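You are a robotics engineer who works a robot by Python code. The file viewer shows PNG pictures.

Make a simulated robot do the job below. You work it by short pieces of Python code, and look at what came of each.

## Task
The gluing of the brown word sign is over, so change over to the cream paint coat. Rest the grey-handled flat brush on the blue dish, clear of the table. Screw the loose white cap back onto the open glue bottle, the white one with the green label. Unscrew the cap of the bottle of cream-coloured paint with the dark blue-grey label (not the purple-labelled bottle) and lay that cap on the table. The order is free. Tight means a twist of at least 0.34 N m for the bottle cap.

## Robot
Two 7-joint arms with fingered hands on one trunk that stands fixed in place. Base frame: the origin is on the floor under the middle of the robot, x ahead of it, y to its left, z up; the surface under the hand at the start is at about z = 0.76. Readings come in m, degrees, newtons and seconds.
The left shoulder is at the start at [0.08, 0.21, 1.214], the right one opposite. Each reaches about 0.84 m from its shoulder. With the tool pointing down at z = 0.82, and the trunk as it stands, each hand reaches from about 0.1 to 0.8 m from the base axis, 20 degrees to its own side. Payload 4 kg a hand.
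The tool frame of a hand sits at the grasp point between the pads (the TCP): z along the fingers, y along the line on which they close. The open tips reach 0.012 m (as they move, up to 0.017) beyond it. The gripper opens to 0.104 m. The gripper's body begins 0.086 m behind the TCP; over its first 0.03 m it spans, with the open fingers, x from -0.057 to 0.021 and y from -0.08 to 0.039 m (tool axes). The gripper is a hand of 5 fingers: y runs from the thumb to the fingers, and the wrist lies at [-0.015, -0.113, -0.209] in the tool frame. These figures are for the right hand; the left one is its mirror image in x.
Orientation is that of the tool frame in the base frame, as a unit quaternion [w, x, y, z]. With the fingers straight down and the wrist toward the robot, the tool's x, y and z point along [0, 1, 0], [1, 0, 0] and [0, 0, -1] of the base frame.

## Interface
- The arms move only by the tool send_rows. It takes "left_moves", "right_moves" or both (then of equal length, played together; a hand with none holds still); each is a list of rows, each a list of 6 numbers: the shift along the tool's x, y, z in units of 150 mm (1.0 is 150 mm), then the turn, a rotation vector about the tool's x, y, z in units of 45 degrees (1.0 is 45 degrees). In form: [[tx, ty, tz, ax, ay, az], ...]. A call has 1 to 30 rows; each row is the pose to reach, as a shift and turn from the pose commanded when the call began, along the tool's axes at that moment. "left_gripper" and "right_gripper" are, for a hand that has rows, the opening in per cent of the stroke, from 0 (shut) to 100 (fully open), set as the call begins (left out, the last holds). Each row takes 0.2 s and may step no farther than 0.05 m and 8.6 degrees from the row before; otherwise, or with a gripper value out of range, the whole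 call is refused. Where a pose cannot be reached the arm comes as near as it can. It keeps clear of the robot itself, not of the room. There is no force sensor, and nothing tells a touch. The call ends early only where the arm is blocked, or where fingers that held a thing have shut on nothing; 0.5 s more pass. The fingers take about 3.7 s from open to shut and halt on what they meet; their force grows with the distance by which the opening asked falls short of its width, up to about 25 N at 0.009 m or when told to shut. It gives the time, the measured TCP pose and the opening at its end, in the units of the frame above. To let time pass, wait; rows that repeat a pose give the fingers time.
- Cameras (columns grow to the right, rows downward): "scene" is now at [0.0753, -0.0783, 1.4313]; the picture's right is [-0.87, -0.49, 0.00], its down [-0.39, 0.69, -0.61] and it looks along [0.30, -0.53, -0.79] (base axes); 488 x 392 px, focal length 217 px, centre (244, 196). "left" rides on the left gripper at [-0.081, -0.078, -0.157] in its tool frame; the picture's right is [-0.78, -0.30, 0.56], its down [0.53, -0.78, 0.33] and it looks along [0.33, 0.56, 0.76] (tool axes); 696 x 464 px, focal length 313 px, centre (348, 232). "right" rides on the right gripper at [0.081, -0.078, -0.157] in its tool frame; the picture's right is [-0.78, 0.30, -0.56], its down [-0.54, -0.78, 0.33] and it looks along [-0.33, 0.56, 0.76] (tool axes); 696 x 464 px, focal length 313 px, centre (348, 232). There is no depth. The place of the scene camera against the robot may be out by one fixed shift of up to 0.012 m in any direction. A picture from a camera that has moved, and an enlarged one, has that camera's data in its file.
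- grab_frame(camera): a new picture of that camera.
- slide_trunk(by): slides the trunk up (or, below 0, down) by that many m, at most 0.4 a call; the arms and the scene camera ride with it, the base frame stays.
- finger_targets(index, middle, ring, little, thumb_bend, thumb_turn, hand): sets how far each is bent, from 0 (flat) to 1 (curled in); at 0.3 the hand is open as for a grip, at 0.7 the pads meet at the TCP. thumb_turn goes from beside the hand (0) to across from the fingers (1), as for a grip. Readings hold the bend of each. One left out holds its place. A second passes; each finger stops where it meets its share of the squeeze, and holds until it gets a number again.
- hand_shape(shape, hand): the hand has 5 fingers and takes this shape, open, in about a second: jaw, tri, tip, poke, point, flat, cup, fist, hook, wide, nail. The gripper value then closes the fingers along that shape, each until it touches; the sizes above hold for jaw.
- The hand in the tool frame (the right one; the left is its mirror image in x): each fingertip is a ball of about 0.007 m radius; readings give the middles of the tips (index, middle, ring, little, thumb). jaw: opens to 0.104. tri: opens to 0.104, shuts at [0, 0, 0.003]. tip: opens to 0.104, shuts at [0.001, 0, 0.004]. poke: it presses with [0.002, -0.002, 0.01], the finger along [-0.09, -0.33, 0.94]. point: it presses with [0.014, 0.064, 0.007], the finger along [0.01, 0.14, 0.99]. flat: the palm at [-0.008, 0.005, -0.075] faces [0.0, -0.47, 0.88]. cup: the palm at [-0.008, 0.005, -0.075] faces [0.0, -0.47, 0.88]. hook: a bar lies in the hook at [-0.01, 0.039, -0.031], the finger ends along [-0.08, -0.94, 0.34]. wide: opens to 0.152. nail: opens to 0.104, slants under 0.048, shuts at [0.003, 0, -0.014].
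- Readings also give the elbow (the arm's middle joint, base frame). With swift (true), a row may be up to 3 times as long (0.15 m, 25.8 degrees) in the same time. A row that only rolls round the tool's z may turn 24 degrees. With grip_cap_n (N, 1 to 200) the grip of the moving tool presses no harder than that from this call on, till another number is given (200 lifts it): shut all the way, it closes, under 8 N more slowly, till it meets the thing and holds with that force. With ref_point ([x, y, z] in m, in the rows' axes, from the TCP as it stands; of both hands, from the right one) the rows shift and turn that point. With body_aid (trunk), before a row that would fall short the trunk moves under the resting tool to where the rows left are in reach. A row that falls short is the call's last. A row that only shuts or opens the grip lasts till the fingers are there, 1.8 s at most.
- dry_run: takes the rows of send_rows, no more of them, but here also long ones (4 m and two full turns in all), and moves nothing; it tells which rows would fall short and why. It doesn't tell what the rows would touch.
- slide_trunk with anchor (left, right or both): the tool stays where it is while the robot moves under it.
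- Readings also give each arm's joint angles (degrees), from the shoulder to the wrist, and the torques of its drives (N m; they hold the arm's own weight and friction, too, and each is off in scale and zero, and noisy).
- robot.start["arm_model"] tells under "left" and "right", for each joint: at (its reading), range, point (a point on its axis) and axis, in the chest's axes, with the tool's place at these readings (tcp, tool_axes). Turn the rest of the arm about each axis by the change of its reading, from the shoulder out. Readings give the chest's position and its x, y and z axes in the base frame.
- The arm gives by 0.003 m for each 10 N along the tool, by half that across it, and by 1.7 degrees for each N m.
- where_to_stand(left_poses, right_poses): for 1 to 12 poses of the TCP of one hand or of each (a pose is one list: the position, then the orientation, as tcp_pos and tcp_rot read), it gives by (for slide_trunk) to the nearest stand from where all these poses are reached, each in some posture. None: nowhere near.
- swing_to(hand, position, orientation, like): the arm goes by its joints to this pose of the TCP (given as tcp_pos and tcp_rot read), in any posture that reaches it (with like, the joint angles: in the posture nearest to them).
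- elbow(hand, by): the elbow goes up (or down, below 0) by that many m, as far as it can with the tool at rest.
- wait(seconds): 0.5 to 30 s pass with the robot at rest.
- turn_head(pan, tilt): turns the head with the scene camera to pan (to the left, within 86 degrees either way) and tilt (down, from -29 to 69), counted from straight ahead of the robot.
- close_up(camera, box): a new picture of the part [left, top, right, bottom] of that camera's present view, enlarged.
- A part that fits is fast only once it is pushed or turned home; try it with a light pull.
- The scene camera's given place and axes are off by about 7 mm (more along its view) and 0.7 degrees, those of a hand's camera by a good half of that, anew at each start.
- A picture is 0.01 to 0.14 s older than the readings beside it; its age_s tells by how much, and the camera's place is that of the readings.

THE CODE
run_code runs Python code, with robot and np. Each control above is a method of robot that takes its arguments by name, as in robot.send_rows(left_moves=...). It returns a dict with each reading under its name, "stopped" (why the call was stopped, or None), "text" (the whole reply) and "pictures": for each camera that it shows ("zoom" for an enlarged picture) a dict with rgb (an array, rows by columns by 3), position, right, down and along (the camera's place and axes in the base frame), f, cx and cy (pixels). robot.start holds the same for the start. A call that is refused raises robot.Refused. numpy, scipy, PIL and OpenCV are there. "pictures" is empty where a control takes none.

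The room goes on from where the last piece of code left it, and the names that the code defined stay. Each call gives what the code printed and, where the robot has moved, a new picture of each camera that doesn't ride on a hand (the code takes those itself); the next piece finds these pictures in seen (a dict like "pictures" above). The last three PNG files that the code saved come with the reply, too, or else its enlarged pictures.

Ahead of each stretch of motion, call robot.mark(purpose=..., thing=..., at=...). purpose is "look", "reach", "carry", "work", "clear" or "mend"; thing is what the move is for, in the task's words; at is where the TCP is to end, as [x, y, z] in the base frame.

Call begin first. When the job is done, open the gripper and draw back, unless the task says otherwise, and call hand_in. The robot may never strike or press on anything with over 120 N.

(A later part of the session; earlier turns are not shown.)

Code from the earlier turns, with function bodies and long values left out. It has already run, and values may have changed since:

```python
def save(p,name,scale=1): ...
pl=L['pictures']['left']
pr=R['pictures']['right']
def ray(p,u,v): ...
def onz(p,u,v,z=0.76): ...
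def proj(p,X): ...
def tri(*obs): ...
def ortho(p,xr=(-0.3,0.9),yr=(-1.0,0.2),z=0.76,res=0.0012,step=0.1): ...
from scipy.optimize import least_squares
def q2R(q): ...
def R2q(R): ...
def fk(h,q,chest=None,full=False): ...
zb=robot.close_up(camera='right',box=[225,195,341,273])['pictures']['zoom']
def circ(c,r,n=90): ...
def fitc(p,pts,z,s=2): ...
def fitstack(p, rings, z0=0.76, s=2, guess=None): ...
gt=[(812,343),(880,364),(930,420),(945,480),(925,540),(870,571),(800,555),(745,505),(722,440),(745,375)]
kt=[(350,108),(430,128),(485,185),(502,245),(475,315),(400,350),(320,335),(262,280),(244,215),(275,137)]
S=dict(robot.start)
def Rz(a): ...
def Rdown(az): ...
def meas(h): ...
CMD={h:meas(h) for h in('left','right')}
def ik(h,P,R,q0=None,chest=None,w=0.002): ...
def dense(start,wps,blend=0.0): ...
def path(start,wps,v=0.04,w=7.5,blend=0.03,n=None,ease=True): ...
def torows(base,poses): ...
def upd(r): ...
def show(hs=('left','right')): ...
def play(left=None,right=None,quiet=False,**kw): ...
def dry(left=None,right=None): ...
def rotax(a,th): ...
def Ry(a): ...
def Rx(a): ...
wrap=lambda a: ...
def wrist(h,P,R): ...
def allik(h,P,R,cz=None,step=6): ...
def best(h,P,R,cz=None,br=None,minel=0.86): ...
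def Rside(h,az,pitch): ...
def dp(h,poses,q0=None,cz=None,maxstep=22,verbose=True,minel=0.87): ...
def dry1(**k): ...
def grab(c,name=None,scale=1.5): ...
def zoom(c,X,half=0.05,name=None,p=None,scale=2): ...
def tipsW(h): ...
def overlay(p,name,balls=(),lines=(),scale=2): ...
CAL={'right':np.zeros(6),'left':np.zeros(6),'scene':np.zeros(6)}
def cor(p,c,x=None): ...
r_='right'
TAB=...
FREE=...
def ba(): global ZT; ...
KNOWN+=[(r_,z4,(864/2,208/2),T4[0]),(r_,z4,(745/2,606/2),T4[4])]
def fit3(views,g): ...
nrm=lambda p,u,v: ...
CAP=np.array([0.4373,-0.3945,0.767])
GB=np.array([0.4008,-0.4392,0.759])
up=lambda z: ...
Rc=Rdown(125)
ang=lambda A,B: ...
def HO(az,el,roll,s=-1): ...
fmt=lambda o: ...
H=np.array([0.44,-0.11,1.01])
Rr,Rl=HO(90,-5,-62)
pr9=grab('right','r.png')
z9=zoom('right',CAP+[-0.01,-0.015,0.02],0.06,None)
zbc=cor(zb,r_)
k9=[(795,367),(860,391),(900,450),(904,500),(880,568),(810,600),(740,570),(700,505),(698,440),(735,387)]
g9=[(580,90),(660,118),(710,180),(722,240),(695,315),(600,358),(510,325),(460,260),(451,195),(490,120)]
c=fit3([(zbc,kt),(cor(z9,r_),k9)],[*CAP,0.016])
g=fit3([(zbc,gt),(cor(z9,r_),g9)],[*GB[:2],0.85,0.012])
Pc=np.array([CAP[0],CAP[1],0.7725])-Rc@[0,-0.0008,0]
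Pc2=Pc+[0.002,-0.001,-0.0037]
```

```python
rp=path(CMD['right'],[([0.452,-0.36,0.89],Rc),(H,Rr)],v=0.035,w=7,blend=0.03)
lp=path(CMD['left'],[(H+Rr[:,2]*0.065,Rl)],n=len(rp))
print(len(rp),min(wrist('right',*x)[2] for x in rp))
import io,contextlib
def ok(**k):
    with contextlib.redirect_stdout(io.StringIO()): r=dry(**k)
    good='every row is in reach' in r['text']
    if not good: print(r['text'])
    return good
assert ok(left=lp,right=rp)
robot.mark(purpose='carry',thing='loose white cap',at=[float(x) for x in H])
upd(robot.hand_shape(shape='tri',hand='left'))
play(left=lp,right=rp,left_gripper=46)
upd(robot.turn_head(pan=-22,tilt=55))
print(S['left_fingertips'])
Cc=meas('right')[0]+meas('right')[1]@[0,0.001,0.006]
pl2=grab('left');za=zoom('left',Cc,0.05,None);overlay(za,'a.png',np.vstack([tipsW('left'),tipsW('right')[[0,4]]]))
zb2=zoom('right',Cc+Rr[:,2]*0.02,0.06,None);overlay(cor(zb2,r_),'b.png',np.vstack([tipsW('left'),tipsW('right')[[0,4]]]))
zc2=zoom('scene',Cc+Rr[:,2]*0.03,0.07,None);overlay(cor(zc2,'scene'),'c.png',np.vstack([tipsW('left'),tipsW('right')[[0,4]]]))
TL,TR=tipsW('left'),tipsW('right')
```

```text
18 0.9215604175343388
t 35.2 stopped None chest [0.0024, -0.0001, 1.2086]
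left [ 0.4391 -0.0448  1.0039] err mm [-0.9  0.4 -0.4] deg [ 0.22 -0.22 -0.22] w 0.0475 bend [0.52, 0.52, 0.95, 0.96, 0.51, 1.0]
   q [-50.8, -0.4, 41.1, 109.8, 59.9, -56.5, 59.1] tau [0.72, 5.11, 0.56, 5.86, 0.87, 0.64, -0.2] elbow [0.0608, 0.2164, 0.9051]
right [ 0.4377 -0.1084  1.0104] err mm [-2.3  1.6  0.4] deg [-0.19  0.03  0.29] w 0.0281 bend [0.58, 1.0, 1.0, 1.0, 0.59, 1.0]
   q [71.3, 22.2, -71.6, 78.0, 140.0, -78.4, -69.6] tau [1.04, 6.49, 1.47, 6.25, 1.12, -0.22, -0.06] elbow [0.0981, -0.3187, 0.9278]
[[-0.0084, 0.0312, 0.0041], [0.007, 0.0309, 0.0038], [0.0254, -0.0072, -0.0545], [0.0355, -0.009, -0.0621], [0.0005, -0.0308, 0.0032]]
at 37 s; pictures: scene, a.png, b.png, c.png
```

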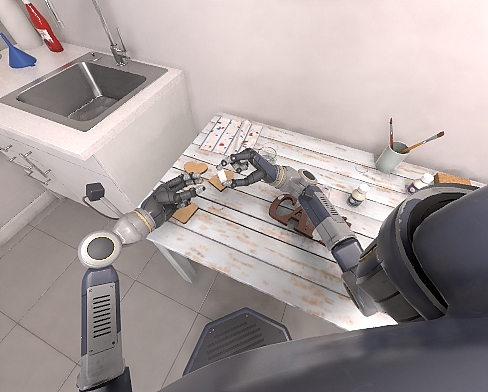

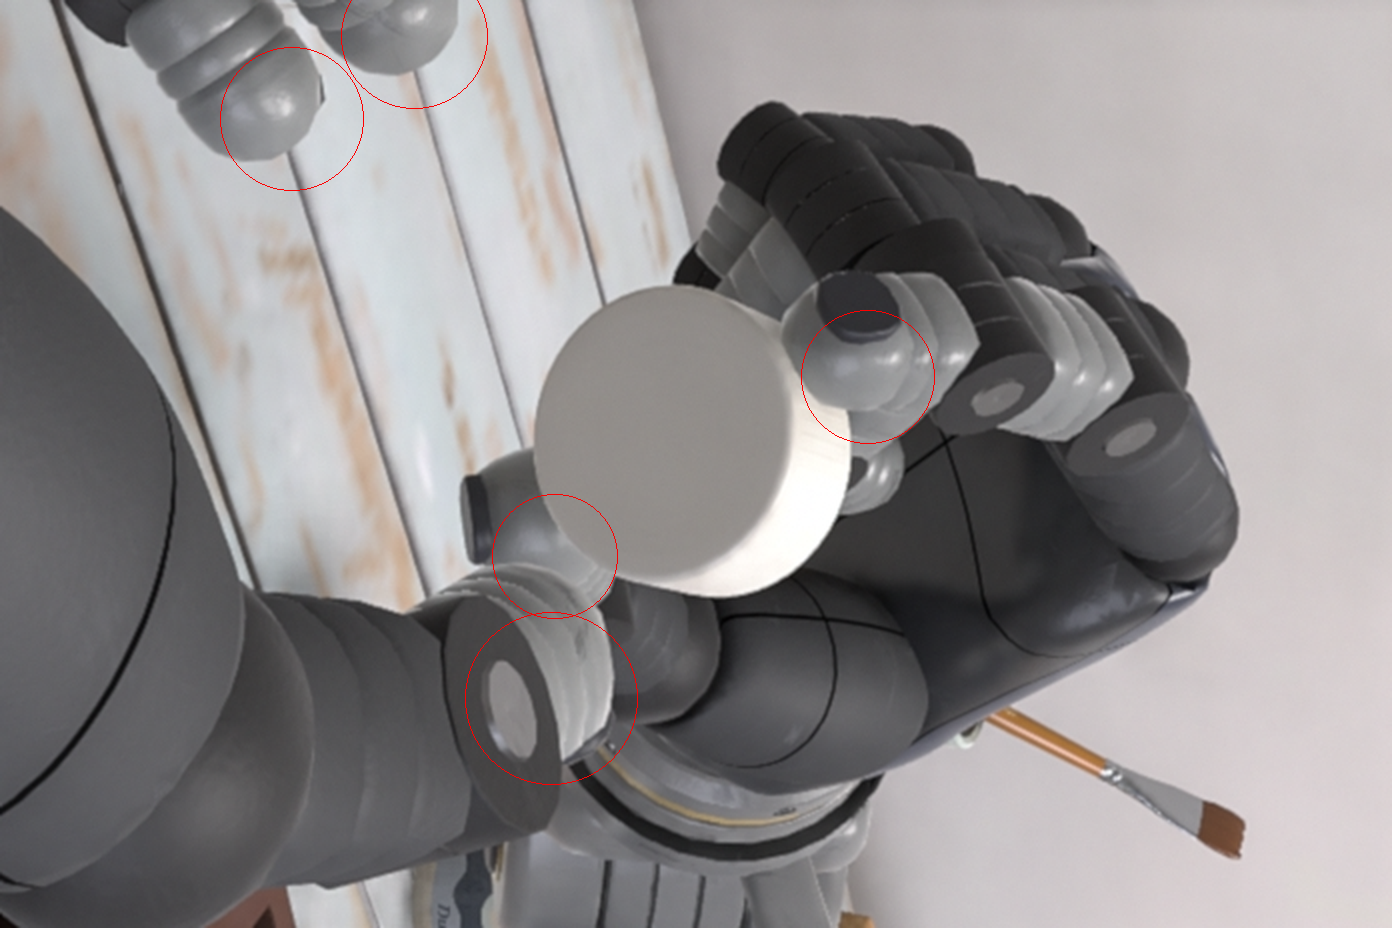

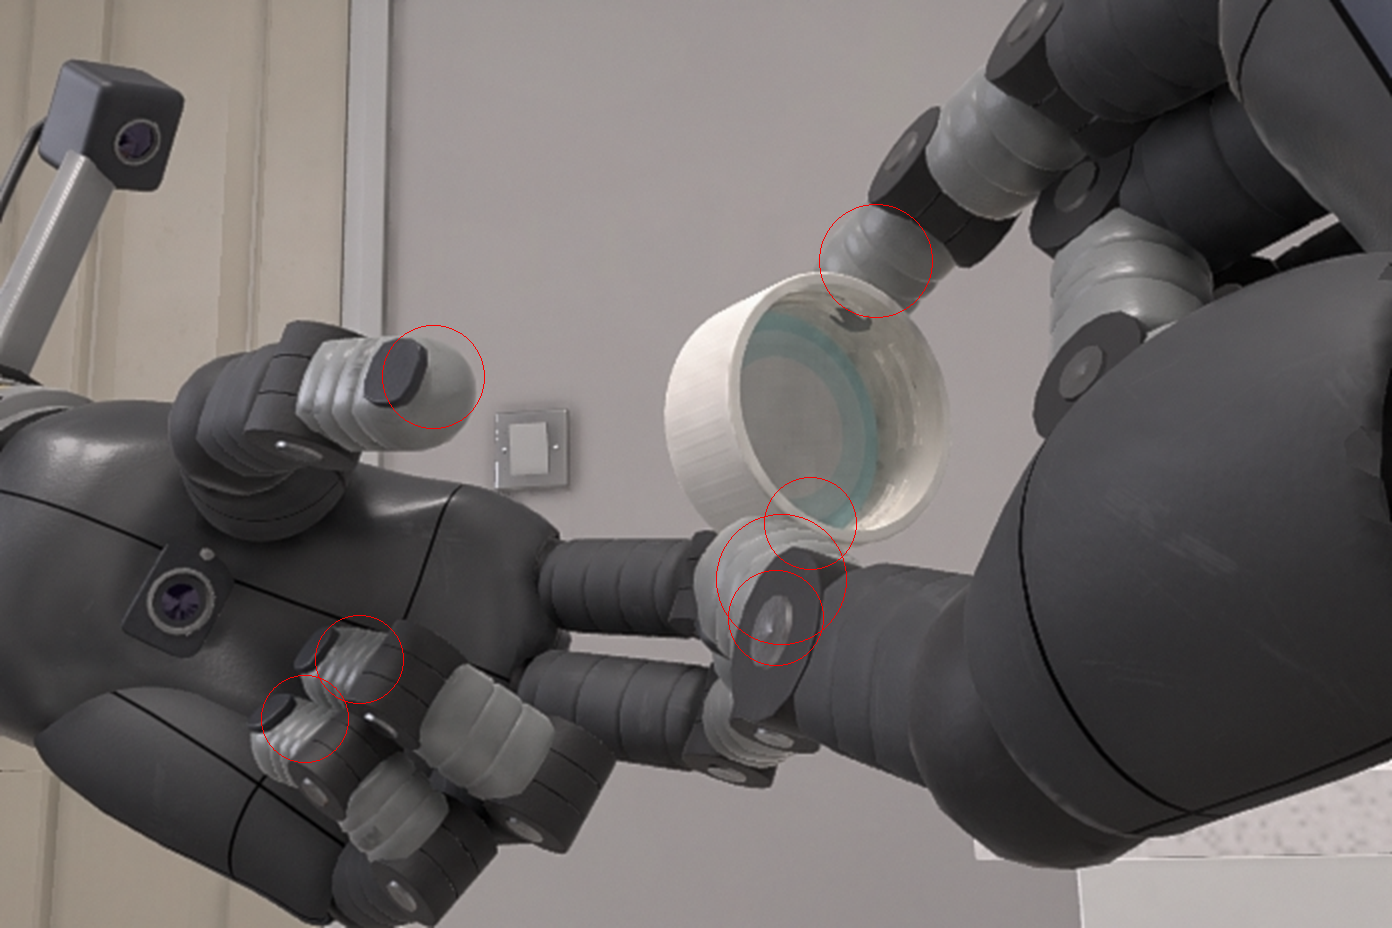

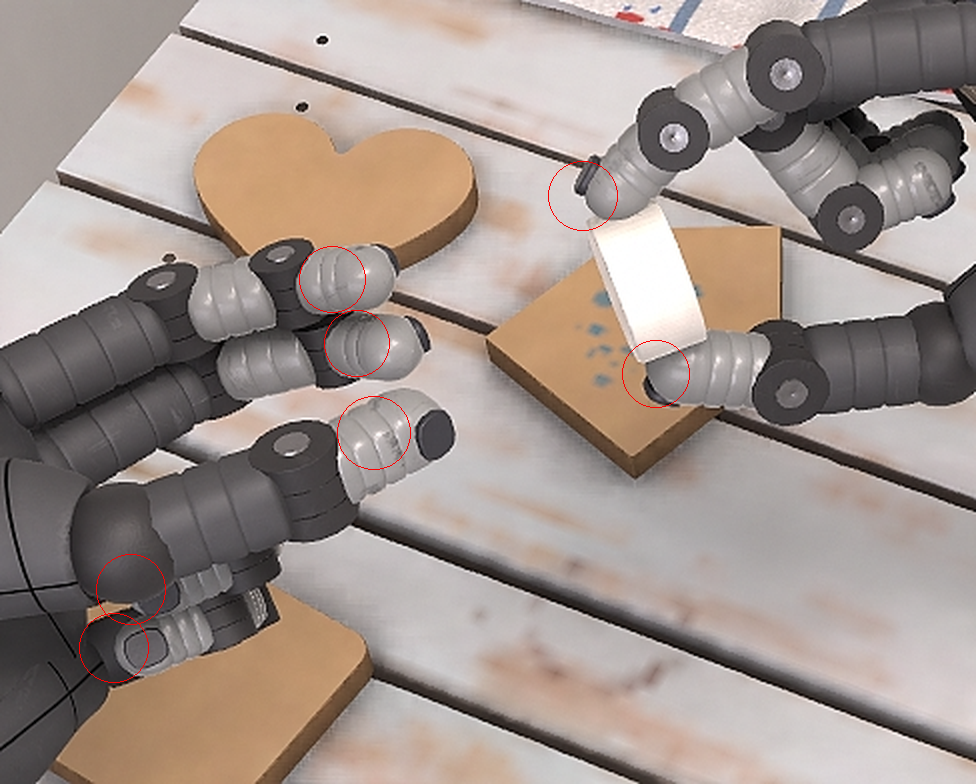

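```python
CAL['scene2']=np.zeros(6)
def ba():
    global ZT
    cs=list(CAL);n=6*len(cs)
    def f(x,det=False):
        C={c:x[6*i:6*i+6] for i,c in enumerate(cs)};zt=x[n];out=[]
        for c in cs: out+=list(C[c]/(np.r_[[.003]*3,[.005]*3]*(1.8 if 'scene' in c else 1)))
        out.append((zt-0.7592)/0.001);cache={}
        def cp(c,p):
            if id(p) not in cache: cache[id(p)]=cor(p,c,C[c])
            return cache[id(p)]
        a=[];b=[];e=[]
        for c,p,uv,X in KNOWN:
            o,d=ray(cp(c,p),*uv);a+=list(np.cross(d,X-o)/0.001)
        for obs in TAB:
            P=np.array([onz(cp(c,p),u,v,zt)[:2] for c,p,u,v in obs]);b+=list(((P-P.mean(0))/0.001).ravel())
        for obs in FREE:
            X=tri(*[(cp(c,p),u,v) for c,p,u,v in obs])[0]
            for c,p,u,v in obs:
                o,d=ray(cp(c,p),u,v);e+=list(np.cross(d,X-o)/0.0007)
        if det: print('rms',[float(np.sqrt(np.mean(np.square(k))).round(2)) for k in(a,b,e)])
        return np.array(out+a+b+e)
    r=least_squares(f,np.r_[np.concatenate([CAL[c] for c in cs]),0.759],loss='soft_l1',f_scale=2,x_scale=0.003)
    sd=np.sqrt(np.diag(np.linalg.inv(r.jac.T@r.jac)));f(r.x,True)
    for i,c in enumerate(cs): CAL[c]=r.x[6*i:6*i+6];print(c,CAL[c],sd[6*i:6*i+3])
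    ZT=r.x[n];print('table',ZT,sd[n])
l_,s_='left','scene2'
for c,p,uv,X in[(l_,za,(251,90),TL[0]),(l_,za,(387,4),TL[1]),(l_,za,(847,343),TR[0]),(l_,za,(537,522),TR[4]),(r_,zb2,(420,393),TL[4]),
   (s_,zc2,(619,186),TR[0]),(s_,zc2,(690,368),TR[4]),(s_,zc2,(412,428),TL[4]),(s_,zc2,(364,278),TL[0]),(s_,zc2,(390,346),TL[1])]: KNOWN.append((c,p,(uv[0]/2,uv[1]/2),X))
FREE+=[[(l_,pl,731/1.5,432/1.5),(s_,zc2,633/2,455/2),(r_,pr,193/1.5,49/1.5)],[(l_,pl,670/1.5,389/1.5),(s_,zc2,487/2,341/2)],[(l_,pl,761/1.5,331/1.5),(s_,zc2,781/2,227/2),(r_,pr,312/1.5,74/1.5)]]
ba()
def fitcap(views,C,n,r=0.0158,h=0.0150):
    n=np.array(n);e1=np.cross(n,[0.3,0.5,0.8]);e1/=np.linalg.norm(e1);e2=np.cross(n,e1)
    def un(x):
        m=n+x[3]*e1+x[4]*e2;return x[:3],m/np.linalg.norm(m)
    def f(x):
        c,m=un(x);out=[(x[5]-r)*2,(x[6]-h)*2]
        for p,pts,s in views:
            cc=c+m*s*x[6]/2
            for u,v in pts:
                o,d=ray(p,u/2,v/2);X=o+d*((cc-o)@m)/(d@m);out.append(np.linalg.norm(X-cc)-x[5])
        return np.array(out)*1000
    q=least_squares(f,np.r_[C,0,0,r,h],x_scale=[.001]*3+[.05]*2+[.001]*2);c,m=un(q.x);print('r,h',q.x[5:],'max res mm',np.abs(q.fun).max().round(2));return c,m
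top=[(675,285),(740,305),(785,370),(793,430),(770,510),(715,567),(650,582),(585,555),(545,500),(534,440),(555,365),(610,305)]
rimr=[(820,272),(880,289),(930,345),(949,420),(935,490),(890,536),(770,495),(738,435),(730,370),(748,312),(780,281)]
topr=[(690,335),(668,385),(665,430),(680,485),(710,526)]
c,m=fitcap([(cor(za,l_),top,1),(cor(zb2,r_),rimr,-1),(cor(zb2,r_),topr,1)],Cc,Rr[:,2])
for h in('right','left'):
    p,r=meas(h);print(h,r.T@(c-p),r.T@m)
def ring(c,m,r):
    e1=np.cross(m,[0.3,0.5,0.8]);e1/=np.linalg.norm(e1);e2=np.cross(m,e1);a=np.linspace(0,2*np.pi,60)[:,None];return c+r*(np.cos(a)*e1+np.sin(a)*e2)
overlay(cor(zc2,s_),'c.png',np.vstack([TL,TR[[0,4]]]),[ring(c+m*s*.0075,m,.0158) for s in(1,-1)])
```

```text
rms [3.04, 0.51, 0.44]
right [-0.0036  0.0027  0.0048 -0.0037 -0.0053 -0.0014] [0.0005 0.0005 0.0007]
left [ 0.0011  0.0035 -0.0012  0.002   0.0032 -0.0018] [0.0013 0.0014 0.0024]
scene [ 0.0056  0.0061 -0.0038 -0.0073 -0.0012 -0.0104] [0.0041 0.0048 0.0028]
scene2 [-0.0014  0.0119 -0.0004  0.0008 -0.0027 -0.0002] [0.0026 0.0021 0.004 ]
table 0.7585352458191756 0.0007532786662384334
r,h [0.0152 0.0148] max res mm 1.16
right [0.0013 0.001  0.0062] [0.0131 0.079  0.9968]
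left [ 0.0013 -0.0017  0.056 ] [-0.075  -0.0204 -0.997 ]
at 37 s; pictures: c.png
```

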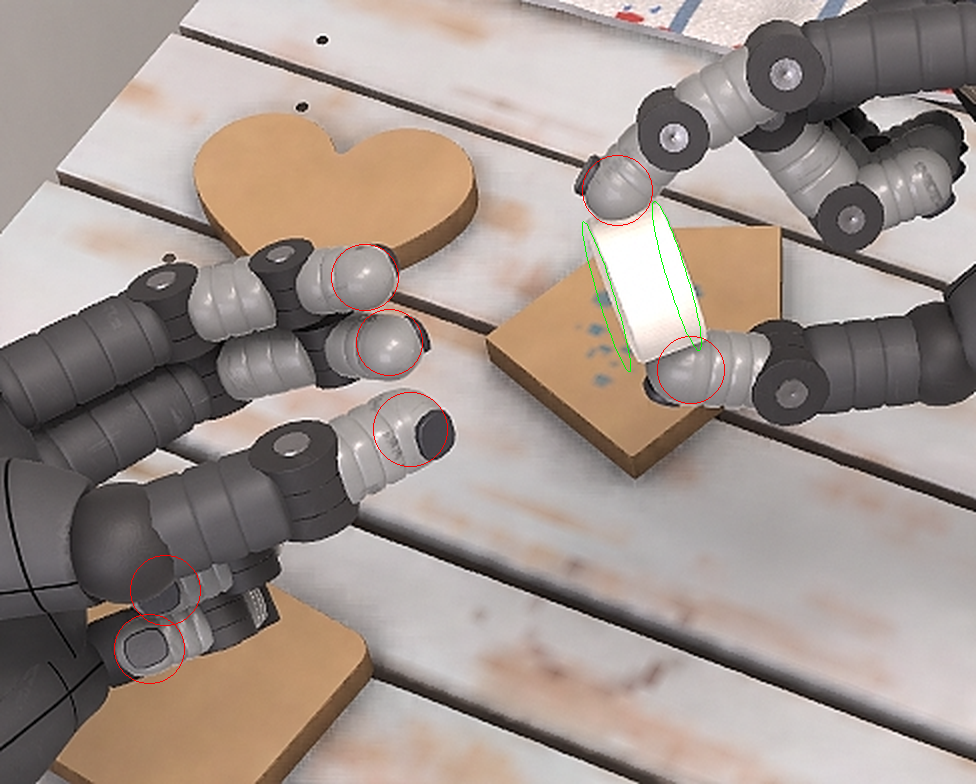

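```python
KNOWN[7]=(l_,za,(251/2,45),TL[1]);KNOWN[8]=(l_,za,(387/2,2),TL[0]);ba()
for c_,p,uv,X in KNOWN:
    o,d=ray(cor(p,c_),*uv);print(c_,round(np.linalg.norm(np.cross(d,X-o))*1000,1),end='; ')
c,m=fitcap([(cor(za,l_),top,1),(cor(zb2,r_),rimr,-1),(cor(zb2,r_),topr,1)],Cc,Rr[:,2])
for h in('right','left'):
    p,r=meas(h);print(h,r.T@(c-p),r.T@m)
c2,m2=fitcap([(cor(zb2,r_),rimr,-1),(cor(zb2,r_),topr,1)],Cc,Rr[:,2]);p,r=meas('right');print(r.T@(c2-p),r.T@m2)
c2,m2=fitcap([(cor(za,l_),top,1),(cor(za,l_),[(847,415),(850,470),(830,535),(780,583),(720,597)],-1)],Cc,Rr[:,2]);print(r.T@(c2-p),r.T@m2)
sc=cor(zc2,s_)
for a,b in(((587,226),(642,364)),((655,203),(706,340))):
    n_=np.cross(ray(sc,a[0]/2,a[1]/2)[1],ray(sc,b[0]/2,b[1]/2)[1]);print(r.T@n_/np.linalg.norm(n_))
```

```text
rms [0.6, 0.51, 0.44]
right [-0.0036  0.0027  0.0048 -0.0037 -0.0053 -0.0014] [0.0005 0.0005 0.0007]
left [ 0.002   0.0035 -0.0011  0.0024  0.0024 -0.0006] [0.0011 0.0011 0.0022]
scene [ 0.0056  0.0061 -0.0038 -0.0073 -0.0012 -0.0104] [0.0041 0.0048 0.0028]
scene2 [-0.002   0.012  -0.0004  0.0008 -0.0017 -0.0001] [0.0026 0.0021 0.004 ]
table 0.7585293282928796 0.0007533710854353417
right 1.3; right 1.3; right 0.7; right 0.5; right 0.9; right 0.2; right 0.7; left 1.6; left 0.2; left 0.7; left 1.0; right 2.6; scene2 0.9; scene2 0.4; scene2 0.4; scene2 0.2; scene2 0.8; r,h [0.0152 0.0148] max res mm 1.3
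right [0.0015 0.0013 0.006 ] [0.0196 0.1161 0.993 ]
left [ 0.001  -0.0019  0.0562] [-0.1121 -0.0269 -0.9933]
r,h [0.0158 0.015 ] max res mm 0.3
[-0.0014  0.0026  0.011 ] [ 0.0031 -0.0131  0.9999]
r,h [0.0158 0.015 ] max res mm 0.31
[-0.0006  0.0002 -0.0005] [-0.0266 -0.0032  0.9996]
[-0.0551 -0.0383  0.9977]
[-0.0874 -0.0304  0.9957]
at 37 s; pictures: none, as the robot has not moved
```

```python
p,r=meas('right');Cw=p+r@[0.001,0.001,0.0055]
PL=Cw-Rl@[0,0,0.0035];PLc=PL-(meas('left')[0]-CMD['left'][0])+Rl[:,2]*0.0005
robot.mark(purpose='reach',thing='loose white cap',at=[float(x) for x in PL])
lp=path(CMD['left'],[(PLc,Rl)],v=0.014);assert ok(left=lp)
play(left=lp);show(['right'])
p,r=meas('right');Cw=p+r@[0.001,0.001,0.0055];p,r=meas('left');print(r.T@(Cw-p))
za=zoom('left',Cw,0.045,'a.png');zb2=zoom('right',Cw,0.045,'b.png');zc2=zoom('scene',Cw,0.05,'c.png')
```

```text
t 38.1 stopped None chest [0.0025, -0.0001, 1.2086]
left [ 0.4369 -0.0987  1.0093] err mm [-1.1  0.1  0.6] deg [-0.18  0.08 -0.19] w 0.0475 bend [0.52, 0.52, 0.95, 0.96, 0.51, 1.0]
   q [-55.2, 2.9, 35.4, 108.2, 50.5, -49.6, 66.7] tau [-0.33, 5.99, 0.26, 5.57, 0.68, 0.89, -0.14] elbow [0.0698, 0.2036, 0.9089]
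t 38.1 stopped None chest [0.0025, -0.0001, 1.2086]
right [ 0.4377 -0.1085  1.0104] err mm [-2.3  1.5  0.4] deg [-0.19  0.03  0.29] w 0.0281 bend [0.58, 1.0, 1.0, 1.0, 0.59, 1.0]
   q [71.4, 22.2, -71.6, 78.0, 140.0, -78.4, -69.6] tau [1.1, 6.06, 1.37, 6.37, 1.11, -0.18, -0.06] elbow [0.0981, -0.3187, 0.9278]
[-0.0016 -0.0004  0.0044]
at 38 s; pictures: scene, a.png, b.png, c.png
```

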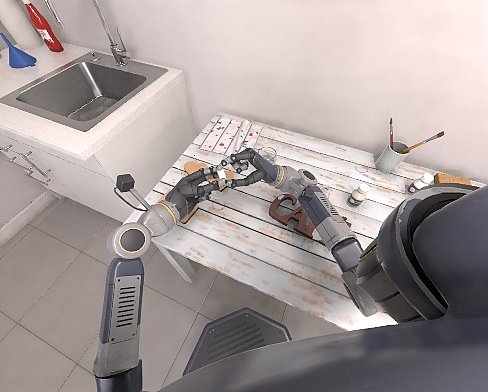

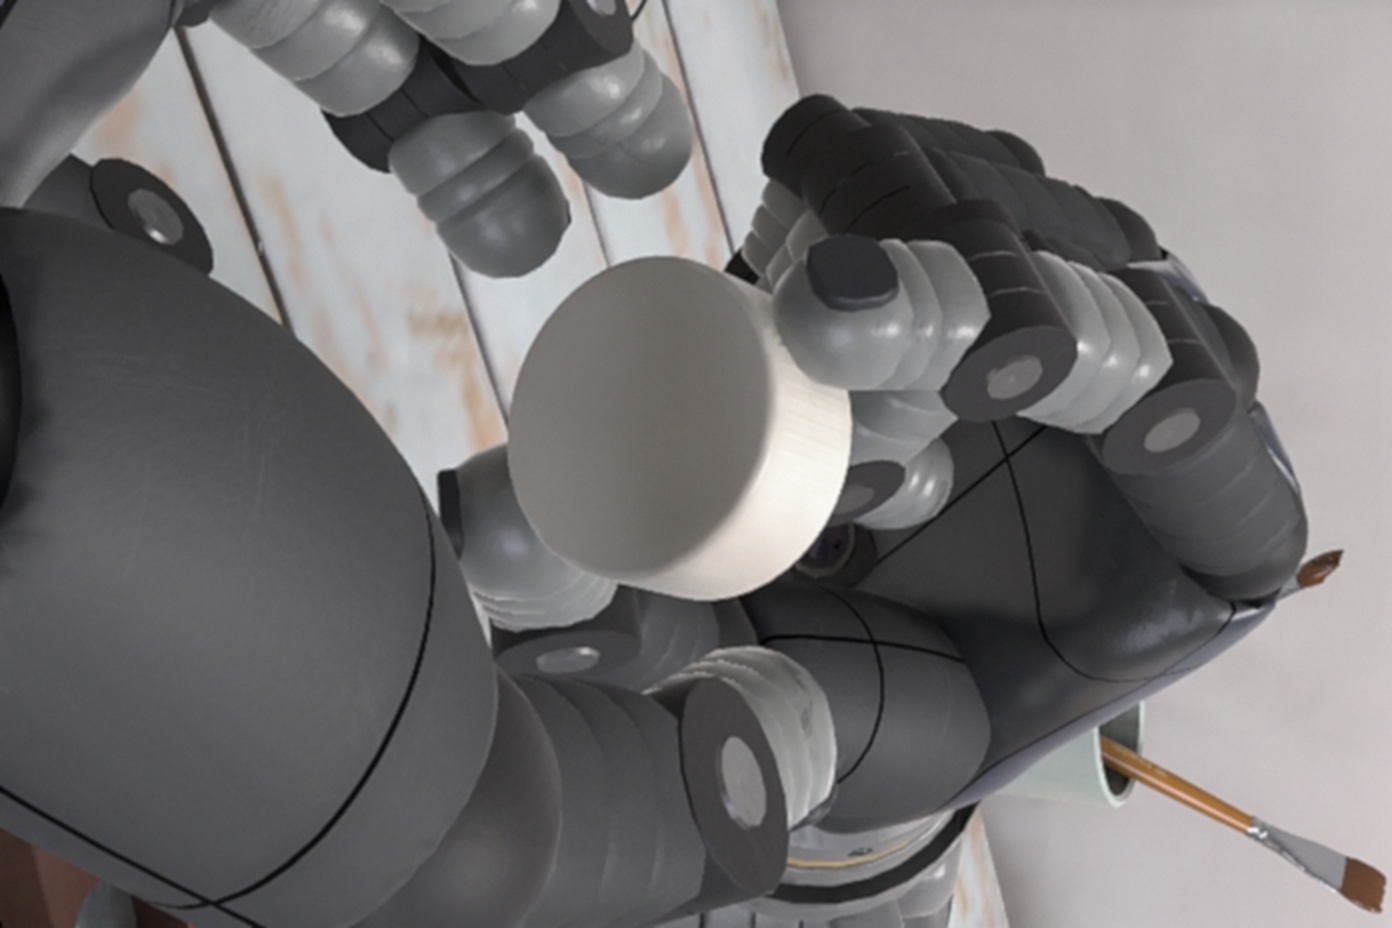

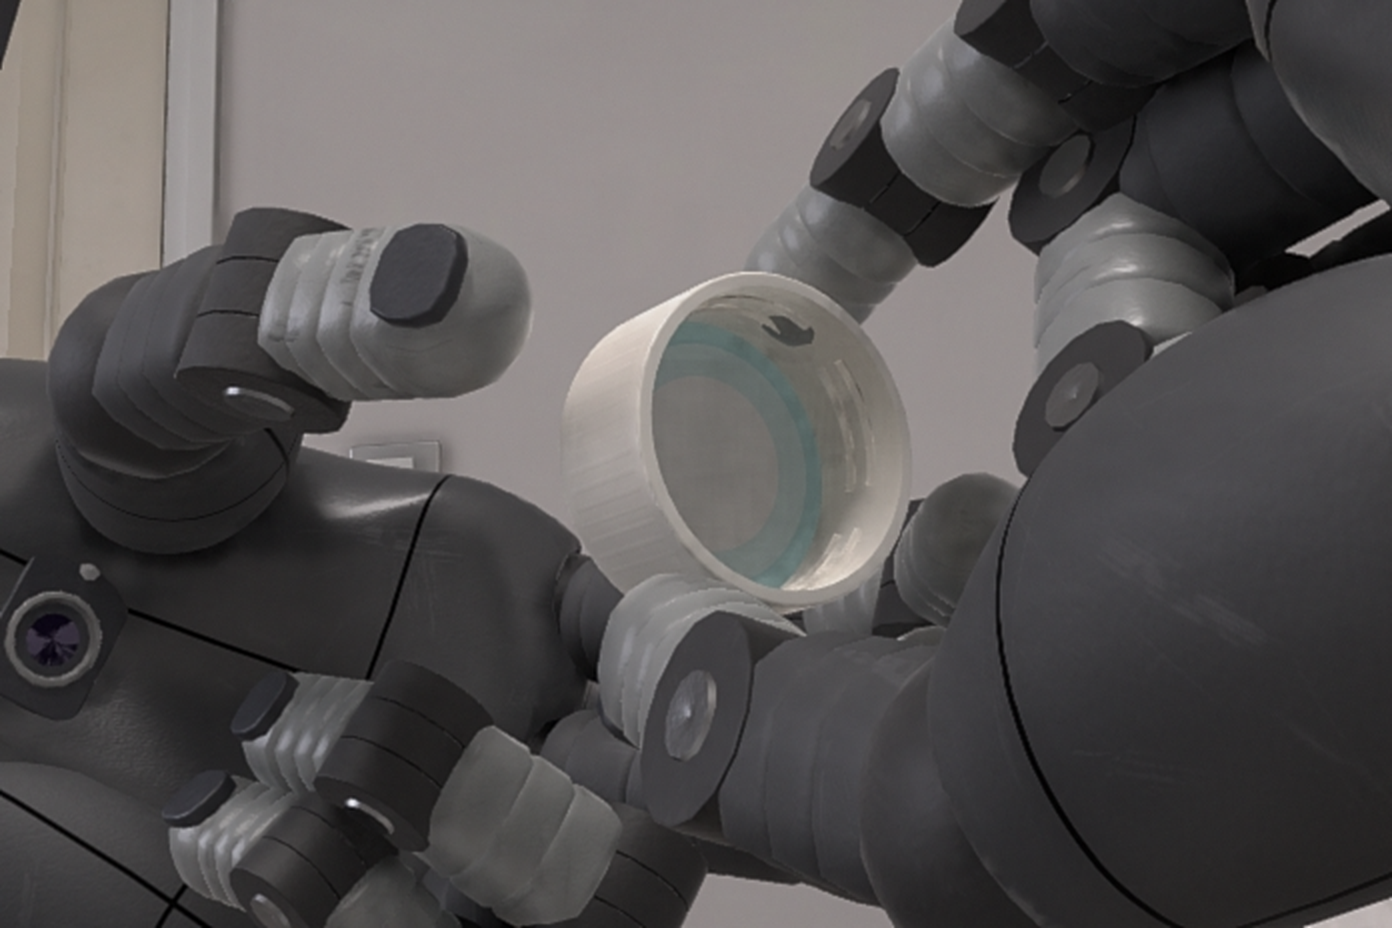

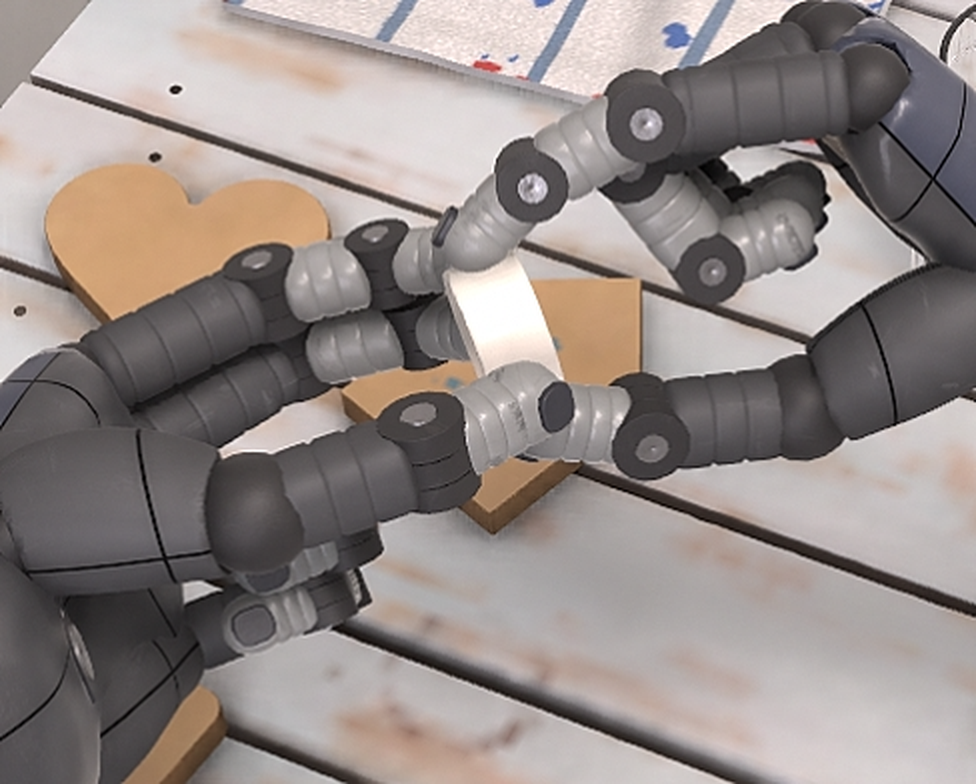

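```python
play(left=[CMD['left']],left_gripper=0,grip_cap_n=12);show(['right']);print(S['left_fingertips'])
za=zoom('left',Cw,0.045,'a.png');zb2=zoom('right',Cw,0.045,'b.png');zc2=zoom('scene',Cw,0.05,'c.png')
```

```text
t 39.8 stopped None chest [0.0025, -0.0002, 1.2086]
left [ 0.4369 -0.0988  1.0092] err mm [-1.1 -0.   0.5] deg [-0.18  0.08 -0.19] w 0.0241 bend [0.61, 0.62, 0.98, 0.99, 0.6, 1.0]
   q [-55.2, 2.9, 35.4, 108.2, 50.5, -49.6, 66.7] tau [0.21, 5.53, -0.01, 6.01, 0.75, 0.8, -0.14] elbow [0.0698, 0.2036, 0.9089]
t 39.8 stopped None chest [0.0025, -0.0002, 1.2086]
right [ 0.4377 -0.1085  1.0104] err mm [-2.3  1.5  0.4] deg [-0.19  0.03  0.29] w 0.0282 bend [0.58, 1.0, 1.0, 1.0, 0.59, 1.0]
   q [71.4, 22.2, -71.6, 78.0, 140.0, -78.4, -69.6] tau [1.43, 5.86, 1.34, 6.44, 1.05, -0.14, -0.06] elbow [0.0981, -0.3187, 0.9278]
[[-0.0094, 0.0194, 0.004], [0.0092, 0.0176, 0.0039], [0.025, -0.0071, -0.0587], [0.0363, -0.0075, -0.0659], [0.0003, -0.0223, 0.0023]]
at 40 s; pictures: scene, a.png, b.png, c.png
```

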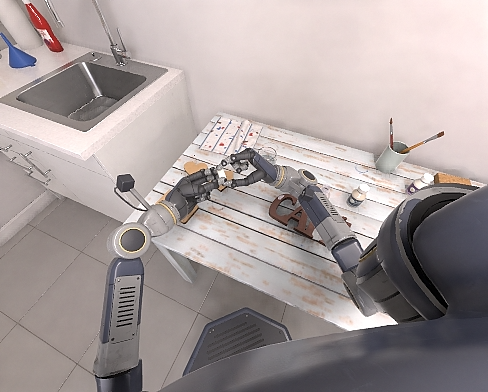

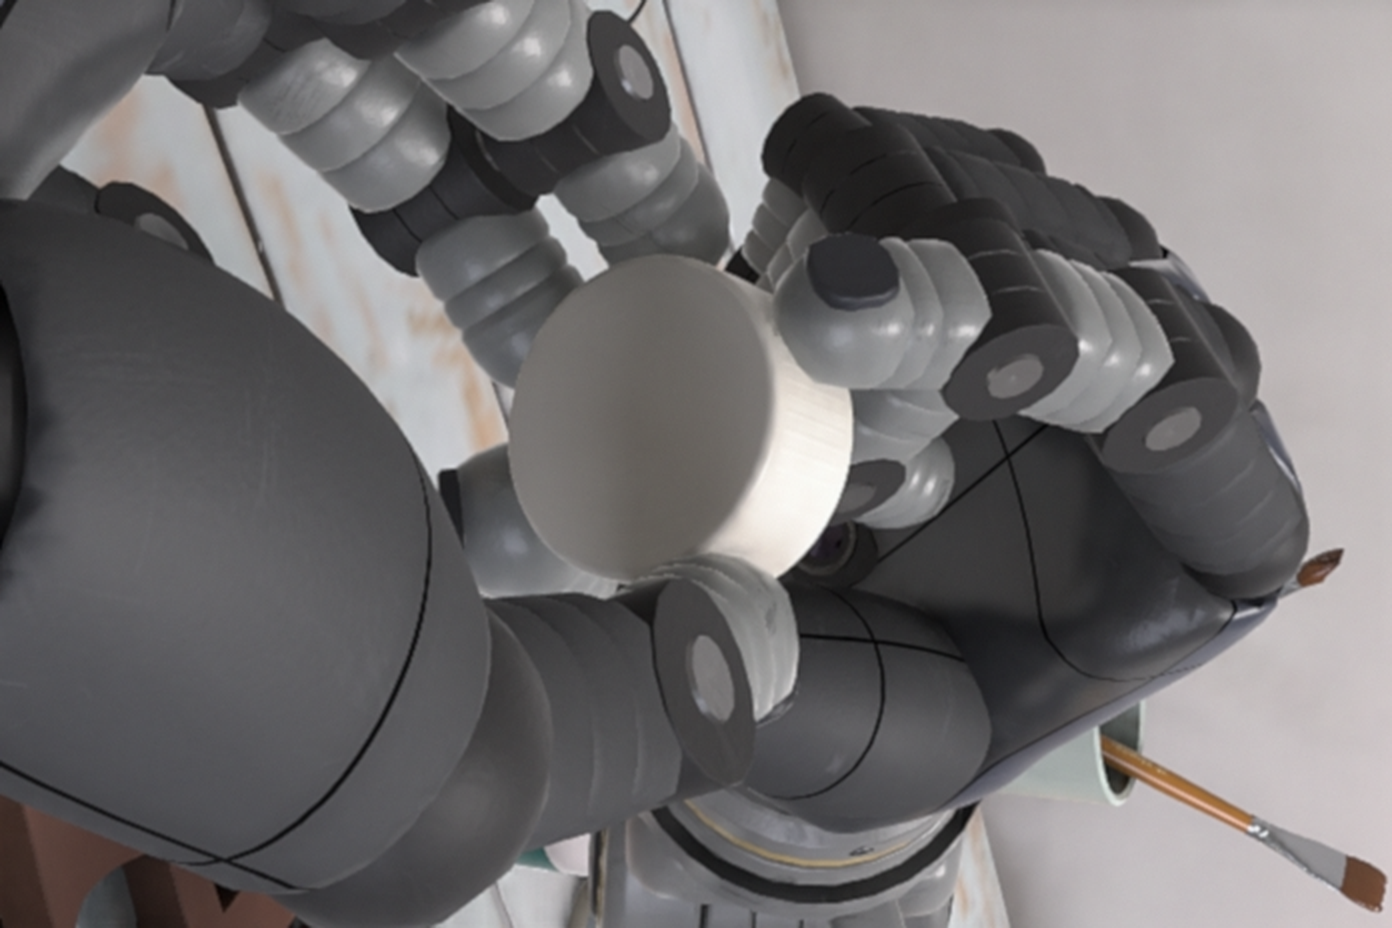

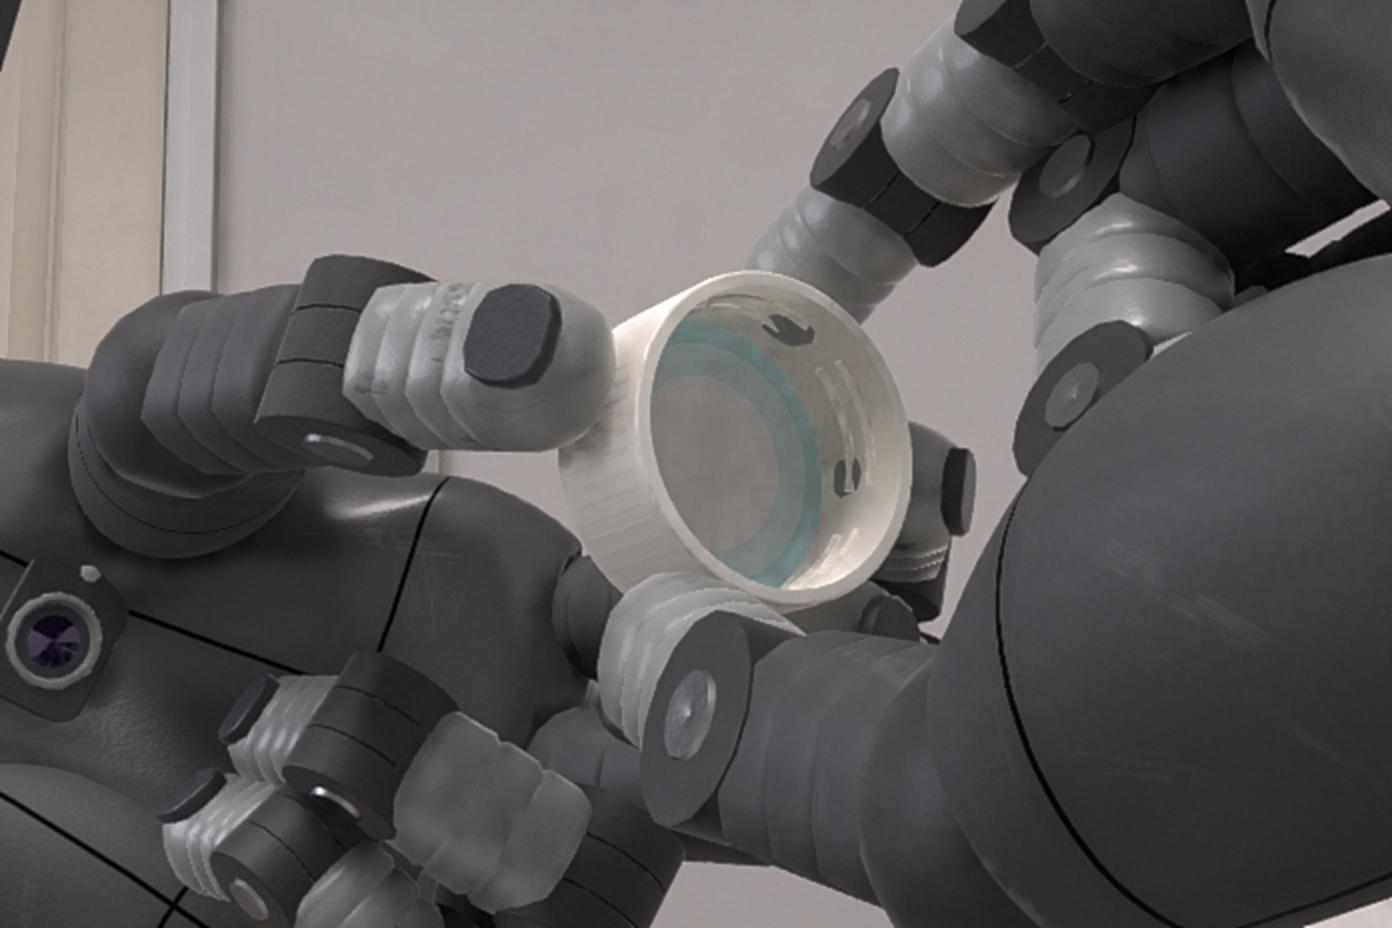

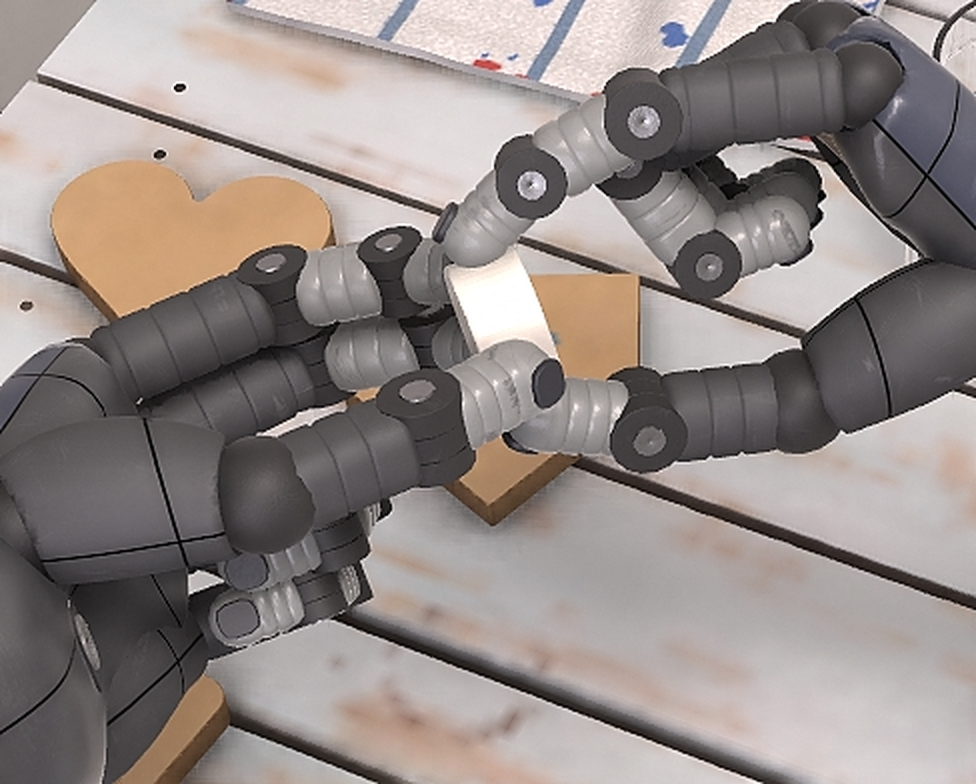

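```python
WK=np.array([0.42,-0.125,0.759]);Rg=Rside('right',12,25);Rw=Rside('right',62,25);Rcr=Rside('right',-5,25)
back=(H-0.05*Rr[:,2],Rr)
def fwd(R): d=R[:,2]*[1,1,0];return d/np.linalg.norm(d)
tail=[(GB-0.05*fwd(Rg)+up(0.12),Rg),(GB+up(0.045),Rg),(GB+up(0.09),Rg),(WK+up(0.09),Rw),(WK+up(0.045),Rw)]
for name,via in dict(direct=[],a=[([0.42,-0.33,0.97],Rside('right',60,10)@Rz(-60))],b=[([0.44,-0.30,0.98],Rside('right',30,10)@Rz(-60))],c=[([0.44,-0.25,0.98],Rside('right',25,15)@Rz(-30))],d=[([0.42,-0.28,0.96],Rside('right',20,20)@Rz(-10))],e=[([0.42,-0.25,0.94],Rside('right',50,20)@Rz(-25))],f=[([0.40,-0.30,0.93],Rside('right',40,15)@Rz(-25))]).items():
    print(name);dry1(right=[back]+via+tail)
print(best('right',GB+up(0.045),Rg));Q,E,m_,cl=allik('right',GB+up(0.045),Rg,step=15)
for q,e,a,b in zip(Q,E,m_,cl):
    if b>-0.03 and e[2]>0.88: print(q.round(),e.round(2),round(a),round(b,3))
```

```text
direct
every row is in reach
a
every row is in reach
b
every row is in reach
c
every row is in reach
d
every row is in reach
e
every row is in reach
f
every row is in reach
(34, array([-24., -32.,  43.,  93., 113.,   5., -14.]), array([-0.083, -0.265,  0.963]))
[-24. -32.  43.  93. -67.  -5. 166.] [-0.08 -0.26  0.96] 6 0.082
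[ -6. -25.  38.  93.  72.  -7.  16.] [-0.06 -0.21  0.94] 41 0.025
[ 18. -19.  26.  93.  76. -17.   2.] [-0.03 -0.16  0.93] 47 -0.027
[ -70.  -61.   34.   93.  -64.  -46. -153.] [-0.02 -0.46  1.08] 5 0.215
[ -59.  -54.   38.   93.  -69.  -36. -159.] [-0.06 -0.42  1.05] 12 0.204
[ -49.  -47.   42.   93.  -74.  -26. -166.] [-0.08 -0.37  1.02] 6 0.181
[-24. -32.  43.  93. 113.   5. -14.] [-0.08 -0.26  0.96] 34 0.082
[  -6.  -25.   38.   93. -108.    7. -164.] [-0.06 -0.21  0.94] 8 0.025
[-70. -61.  34.  93. 116.  46.  27.] [-0.02 -0.46  1.08] 5 0.215
[-59. -54.  38.  93. 111.  36.  21.] [-0.06 -0.42  1.05] 12 0.204
[-49. -47.  42.  93. 106.  26.  14.] [-0.08 -0.37  1.02] 19 0.181
[-37. -40.  44.  93. 104.  15.   6.] [-0.09 -0.32  0.99] 26 0.137
[-45.  31. 137.  93.  57. -57. -26.] [ 0.19 -0.08  0.96] 10 0.027
[-31.  38. 136.  93.  50. -66. -34.] [ 0.24 -0.09  0.98] 11 0.082
[-20.  46. 138.  93.  42. -74. -42.] [ 0.29 -0.12  1.01] 9 0.13
[ -9.  53. 141.  93.  34. -81. -50.] [ 0.32 -0.16  1.04] 6 0.169
[  2.  60. 145.  93.  25. -86. -60.] [ 0.35 -0.2   1.07] 2 0.197
[ -45.   31.  137.   93. -123.   57.  154.] [ 0.19 -0.08  0.96] 10 0.027
[ -31.   38.  136.   93. -130.   66.  146.] [ 0.24 -0.09  0.98] 11 0.082
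[ -20.   46.  138.   93. -138.   74.  138.] [ 0.29 -0.12  1.01] 9 0.13
[  -9.   53.  141.   93. -146.   81.  130.] [ 0.32 -0.16  1.04] 6 0.169
[   2.   60.  145.   93. -155.   86.  120.] [ 0.35 -0.2   1.07] 2 0.197
at 40 s; pictures: scene
```

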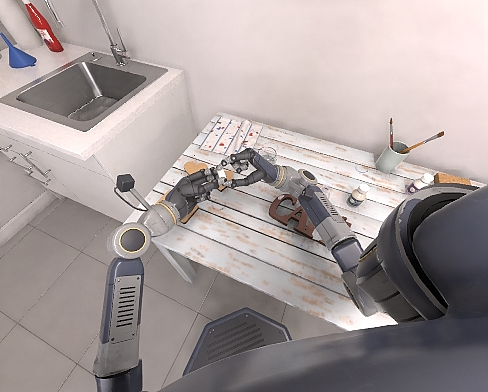

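```python
robot.mark(purpose='clear',thing='loose white cap',at=[float(x) for x in back[0]])
play(right=[CMD['right']],right_gripper=46,quiet=True)
play(right=path(CMD['right'],[(H-0.06*Rr[:,2],Rr)],v=0.025));show(['left']);print(S['left_fingertips'])
za=zoom('left',Cw,0.035,'a.png');zb2=zoom('right',Cw,0.035,'b.png');zc2=zoom('scene',Cw,0.05,'c.png');mL=meas('left')
```

```text
t 42.8 stopped None chest [0.0025, -0.0004, 1.2089]
right [ 0.4388 -0.168   1.0151] err mm [-1.2  1.8 -0.1] deg [-0.19  0.03  0.29] w 0.047 bend [0.51, 0.93, 0.95, 0.96, 0.52, 1.0]
   q [73.6, 27.8, -69.0, 73.0, 143.9, -85.1, -67.4] tau [0.77, 7.73, 1.64, 6.0, 1.2, -0.13, -0.05] elbow [0.1, -0.3424, 0.9387]
t 42.8 stopped None chest [0.0025, -0.0004, 1.2089]
left [ 0.4369 -0.0989  1.0093] err mm [-1.1 -0.1  0.6] deg [-0.18  0.08 -0.19] w 0.024 bend [0.61, 0.62, 1.0, 1.0, 0.6, 1.0]
   q [-55.2, 2.8, 35.4, 108.1, 50.6, -49.6, 66.6] tau [0.18, 5.05, 0.27, 5.76, 0.71, 0.85, -0.11] elbow [0.072, 0.2027, 0.9068]
[[-0.0094, 0.0194, 0.004], [0.0092, 0.0176, 0.0039], [0.0246, -0.005, -0.0649], [0.0371, -0.007, -0.0701], [0.0003, -0.0223, 0.0023]]
at 43 s; pictures: scene, a.png, b.png, c.png
```

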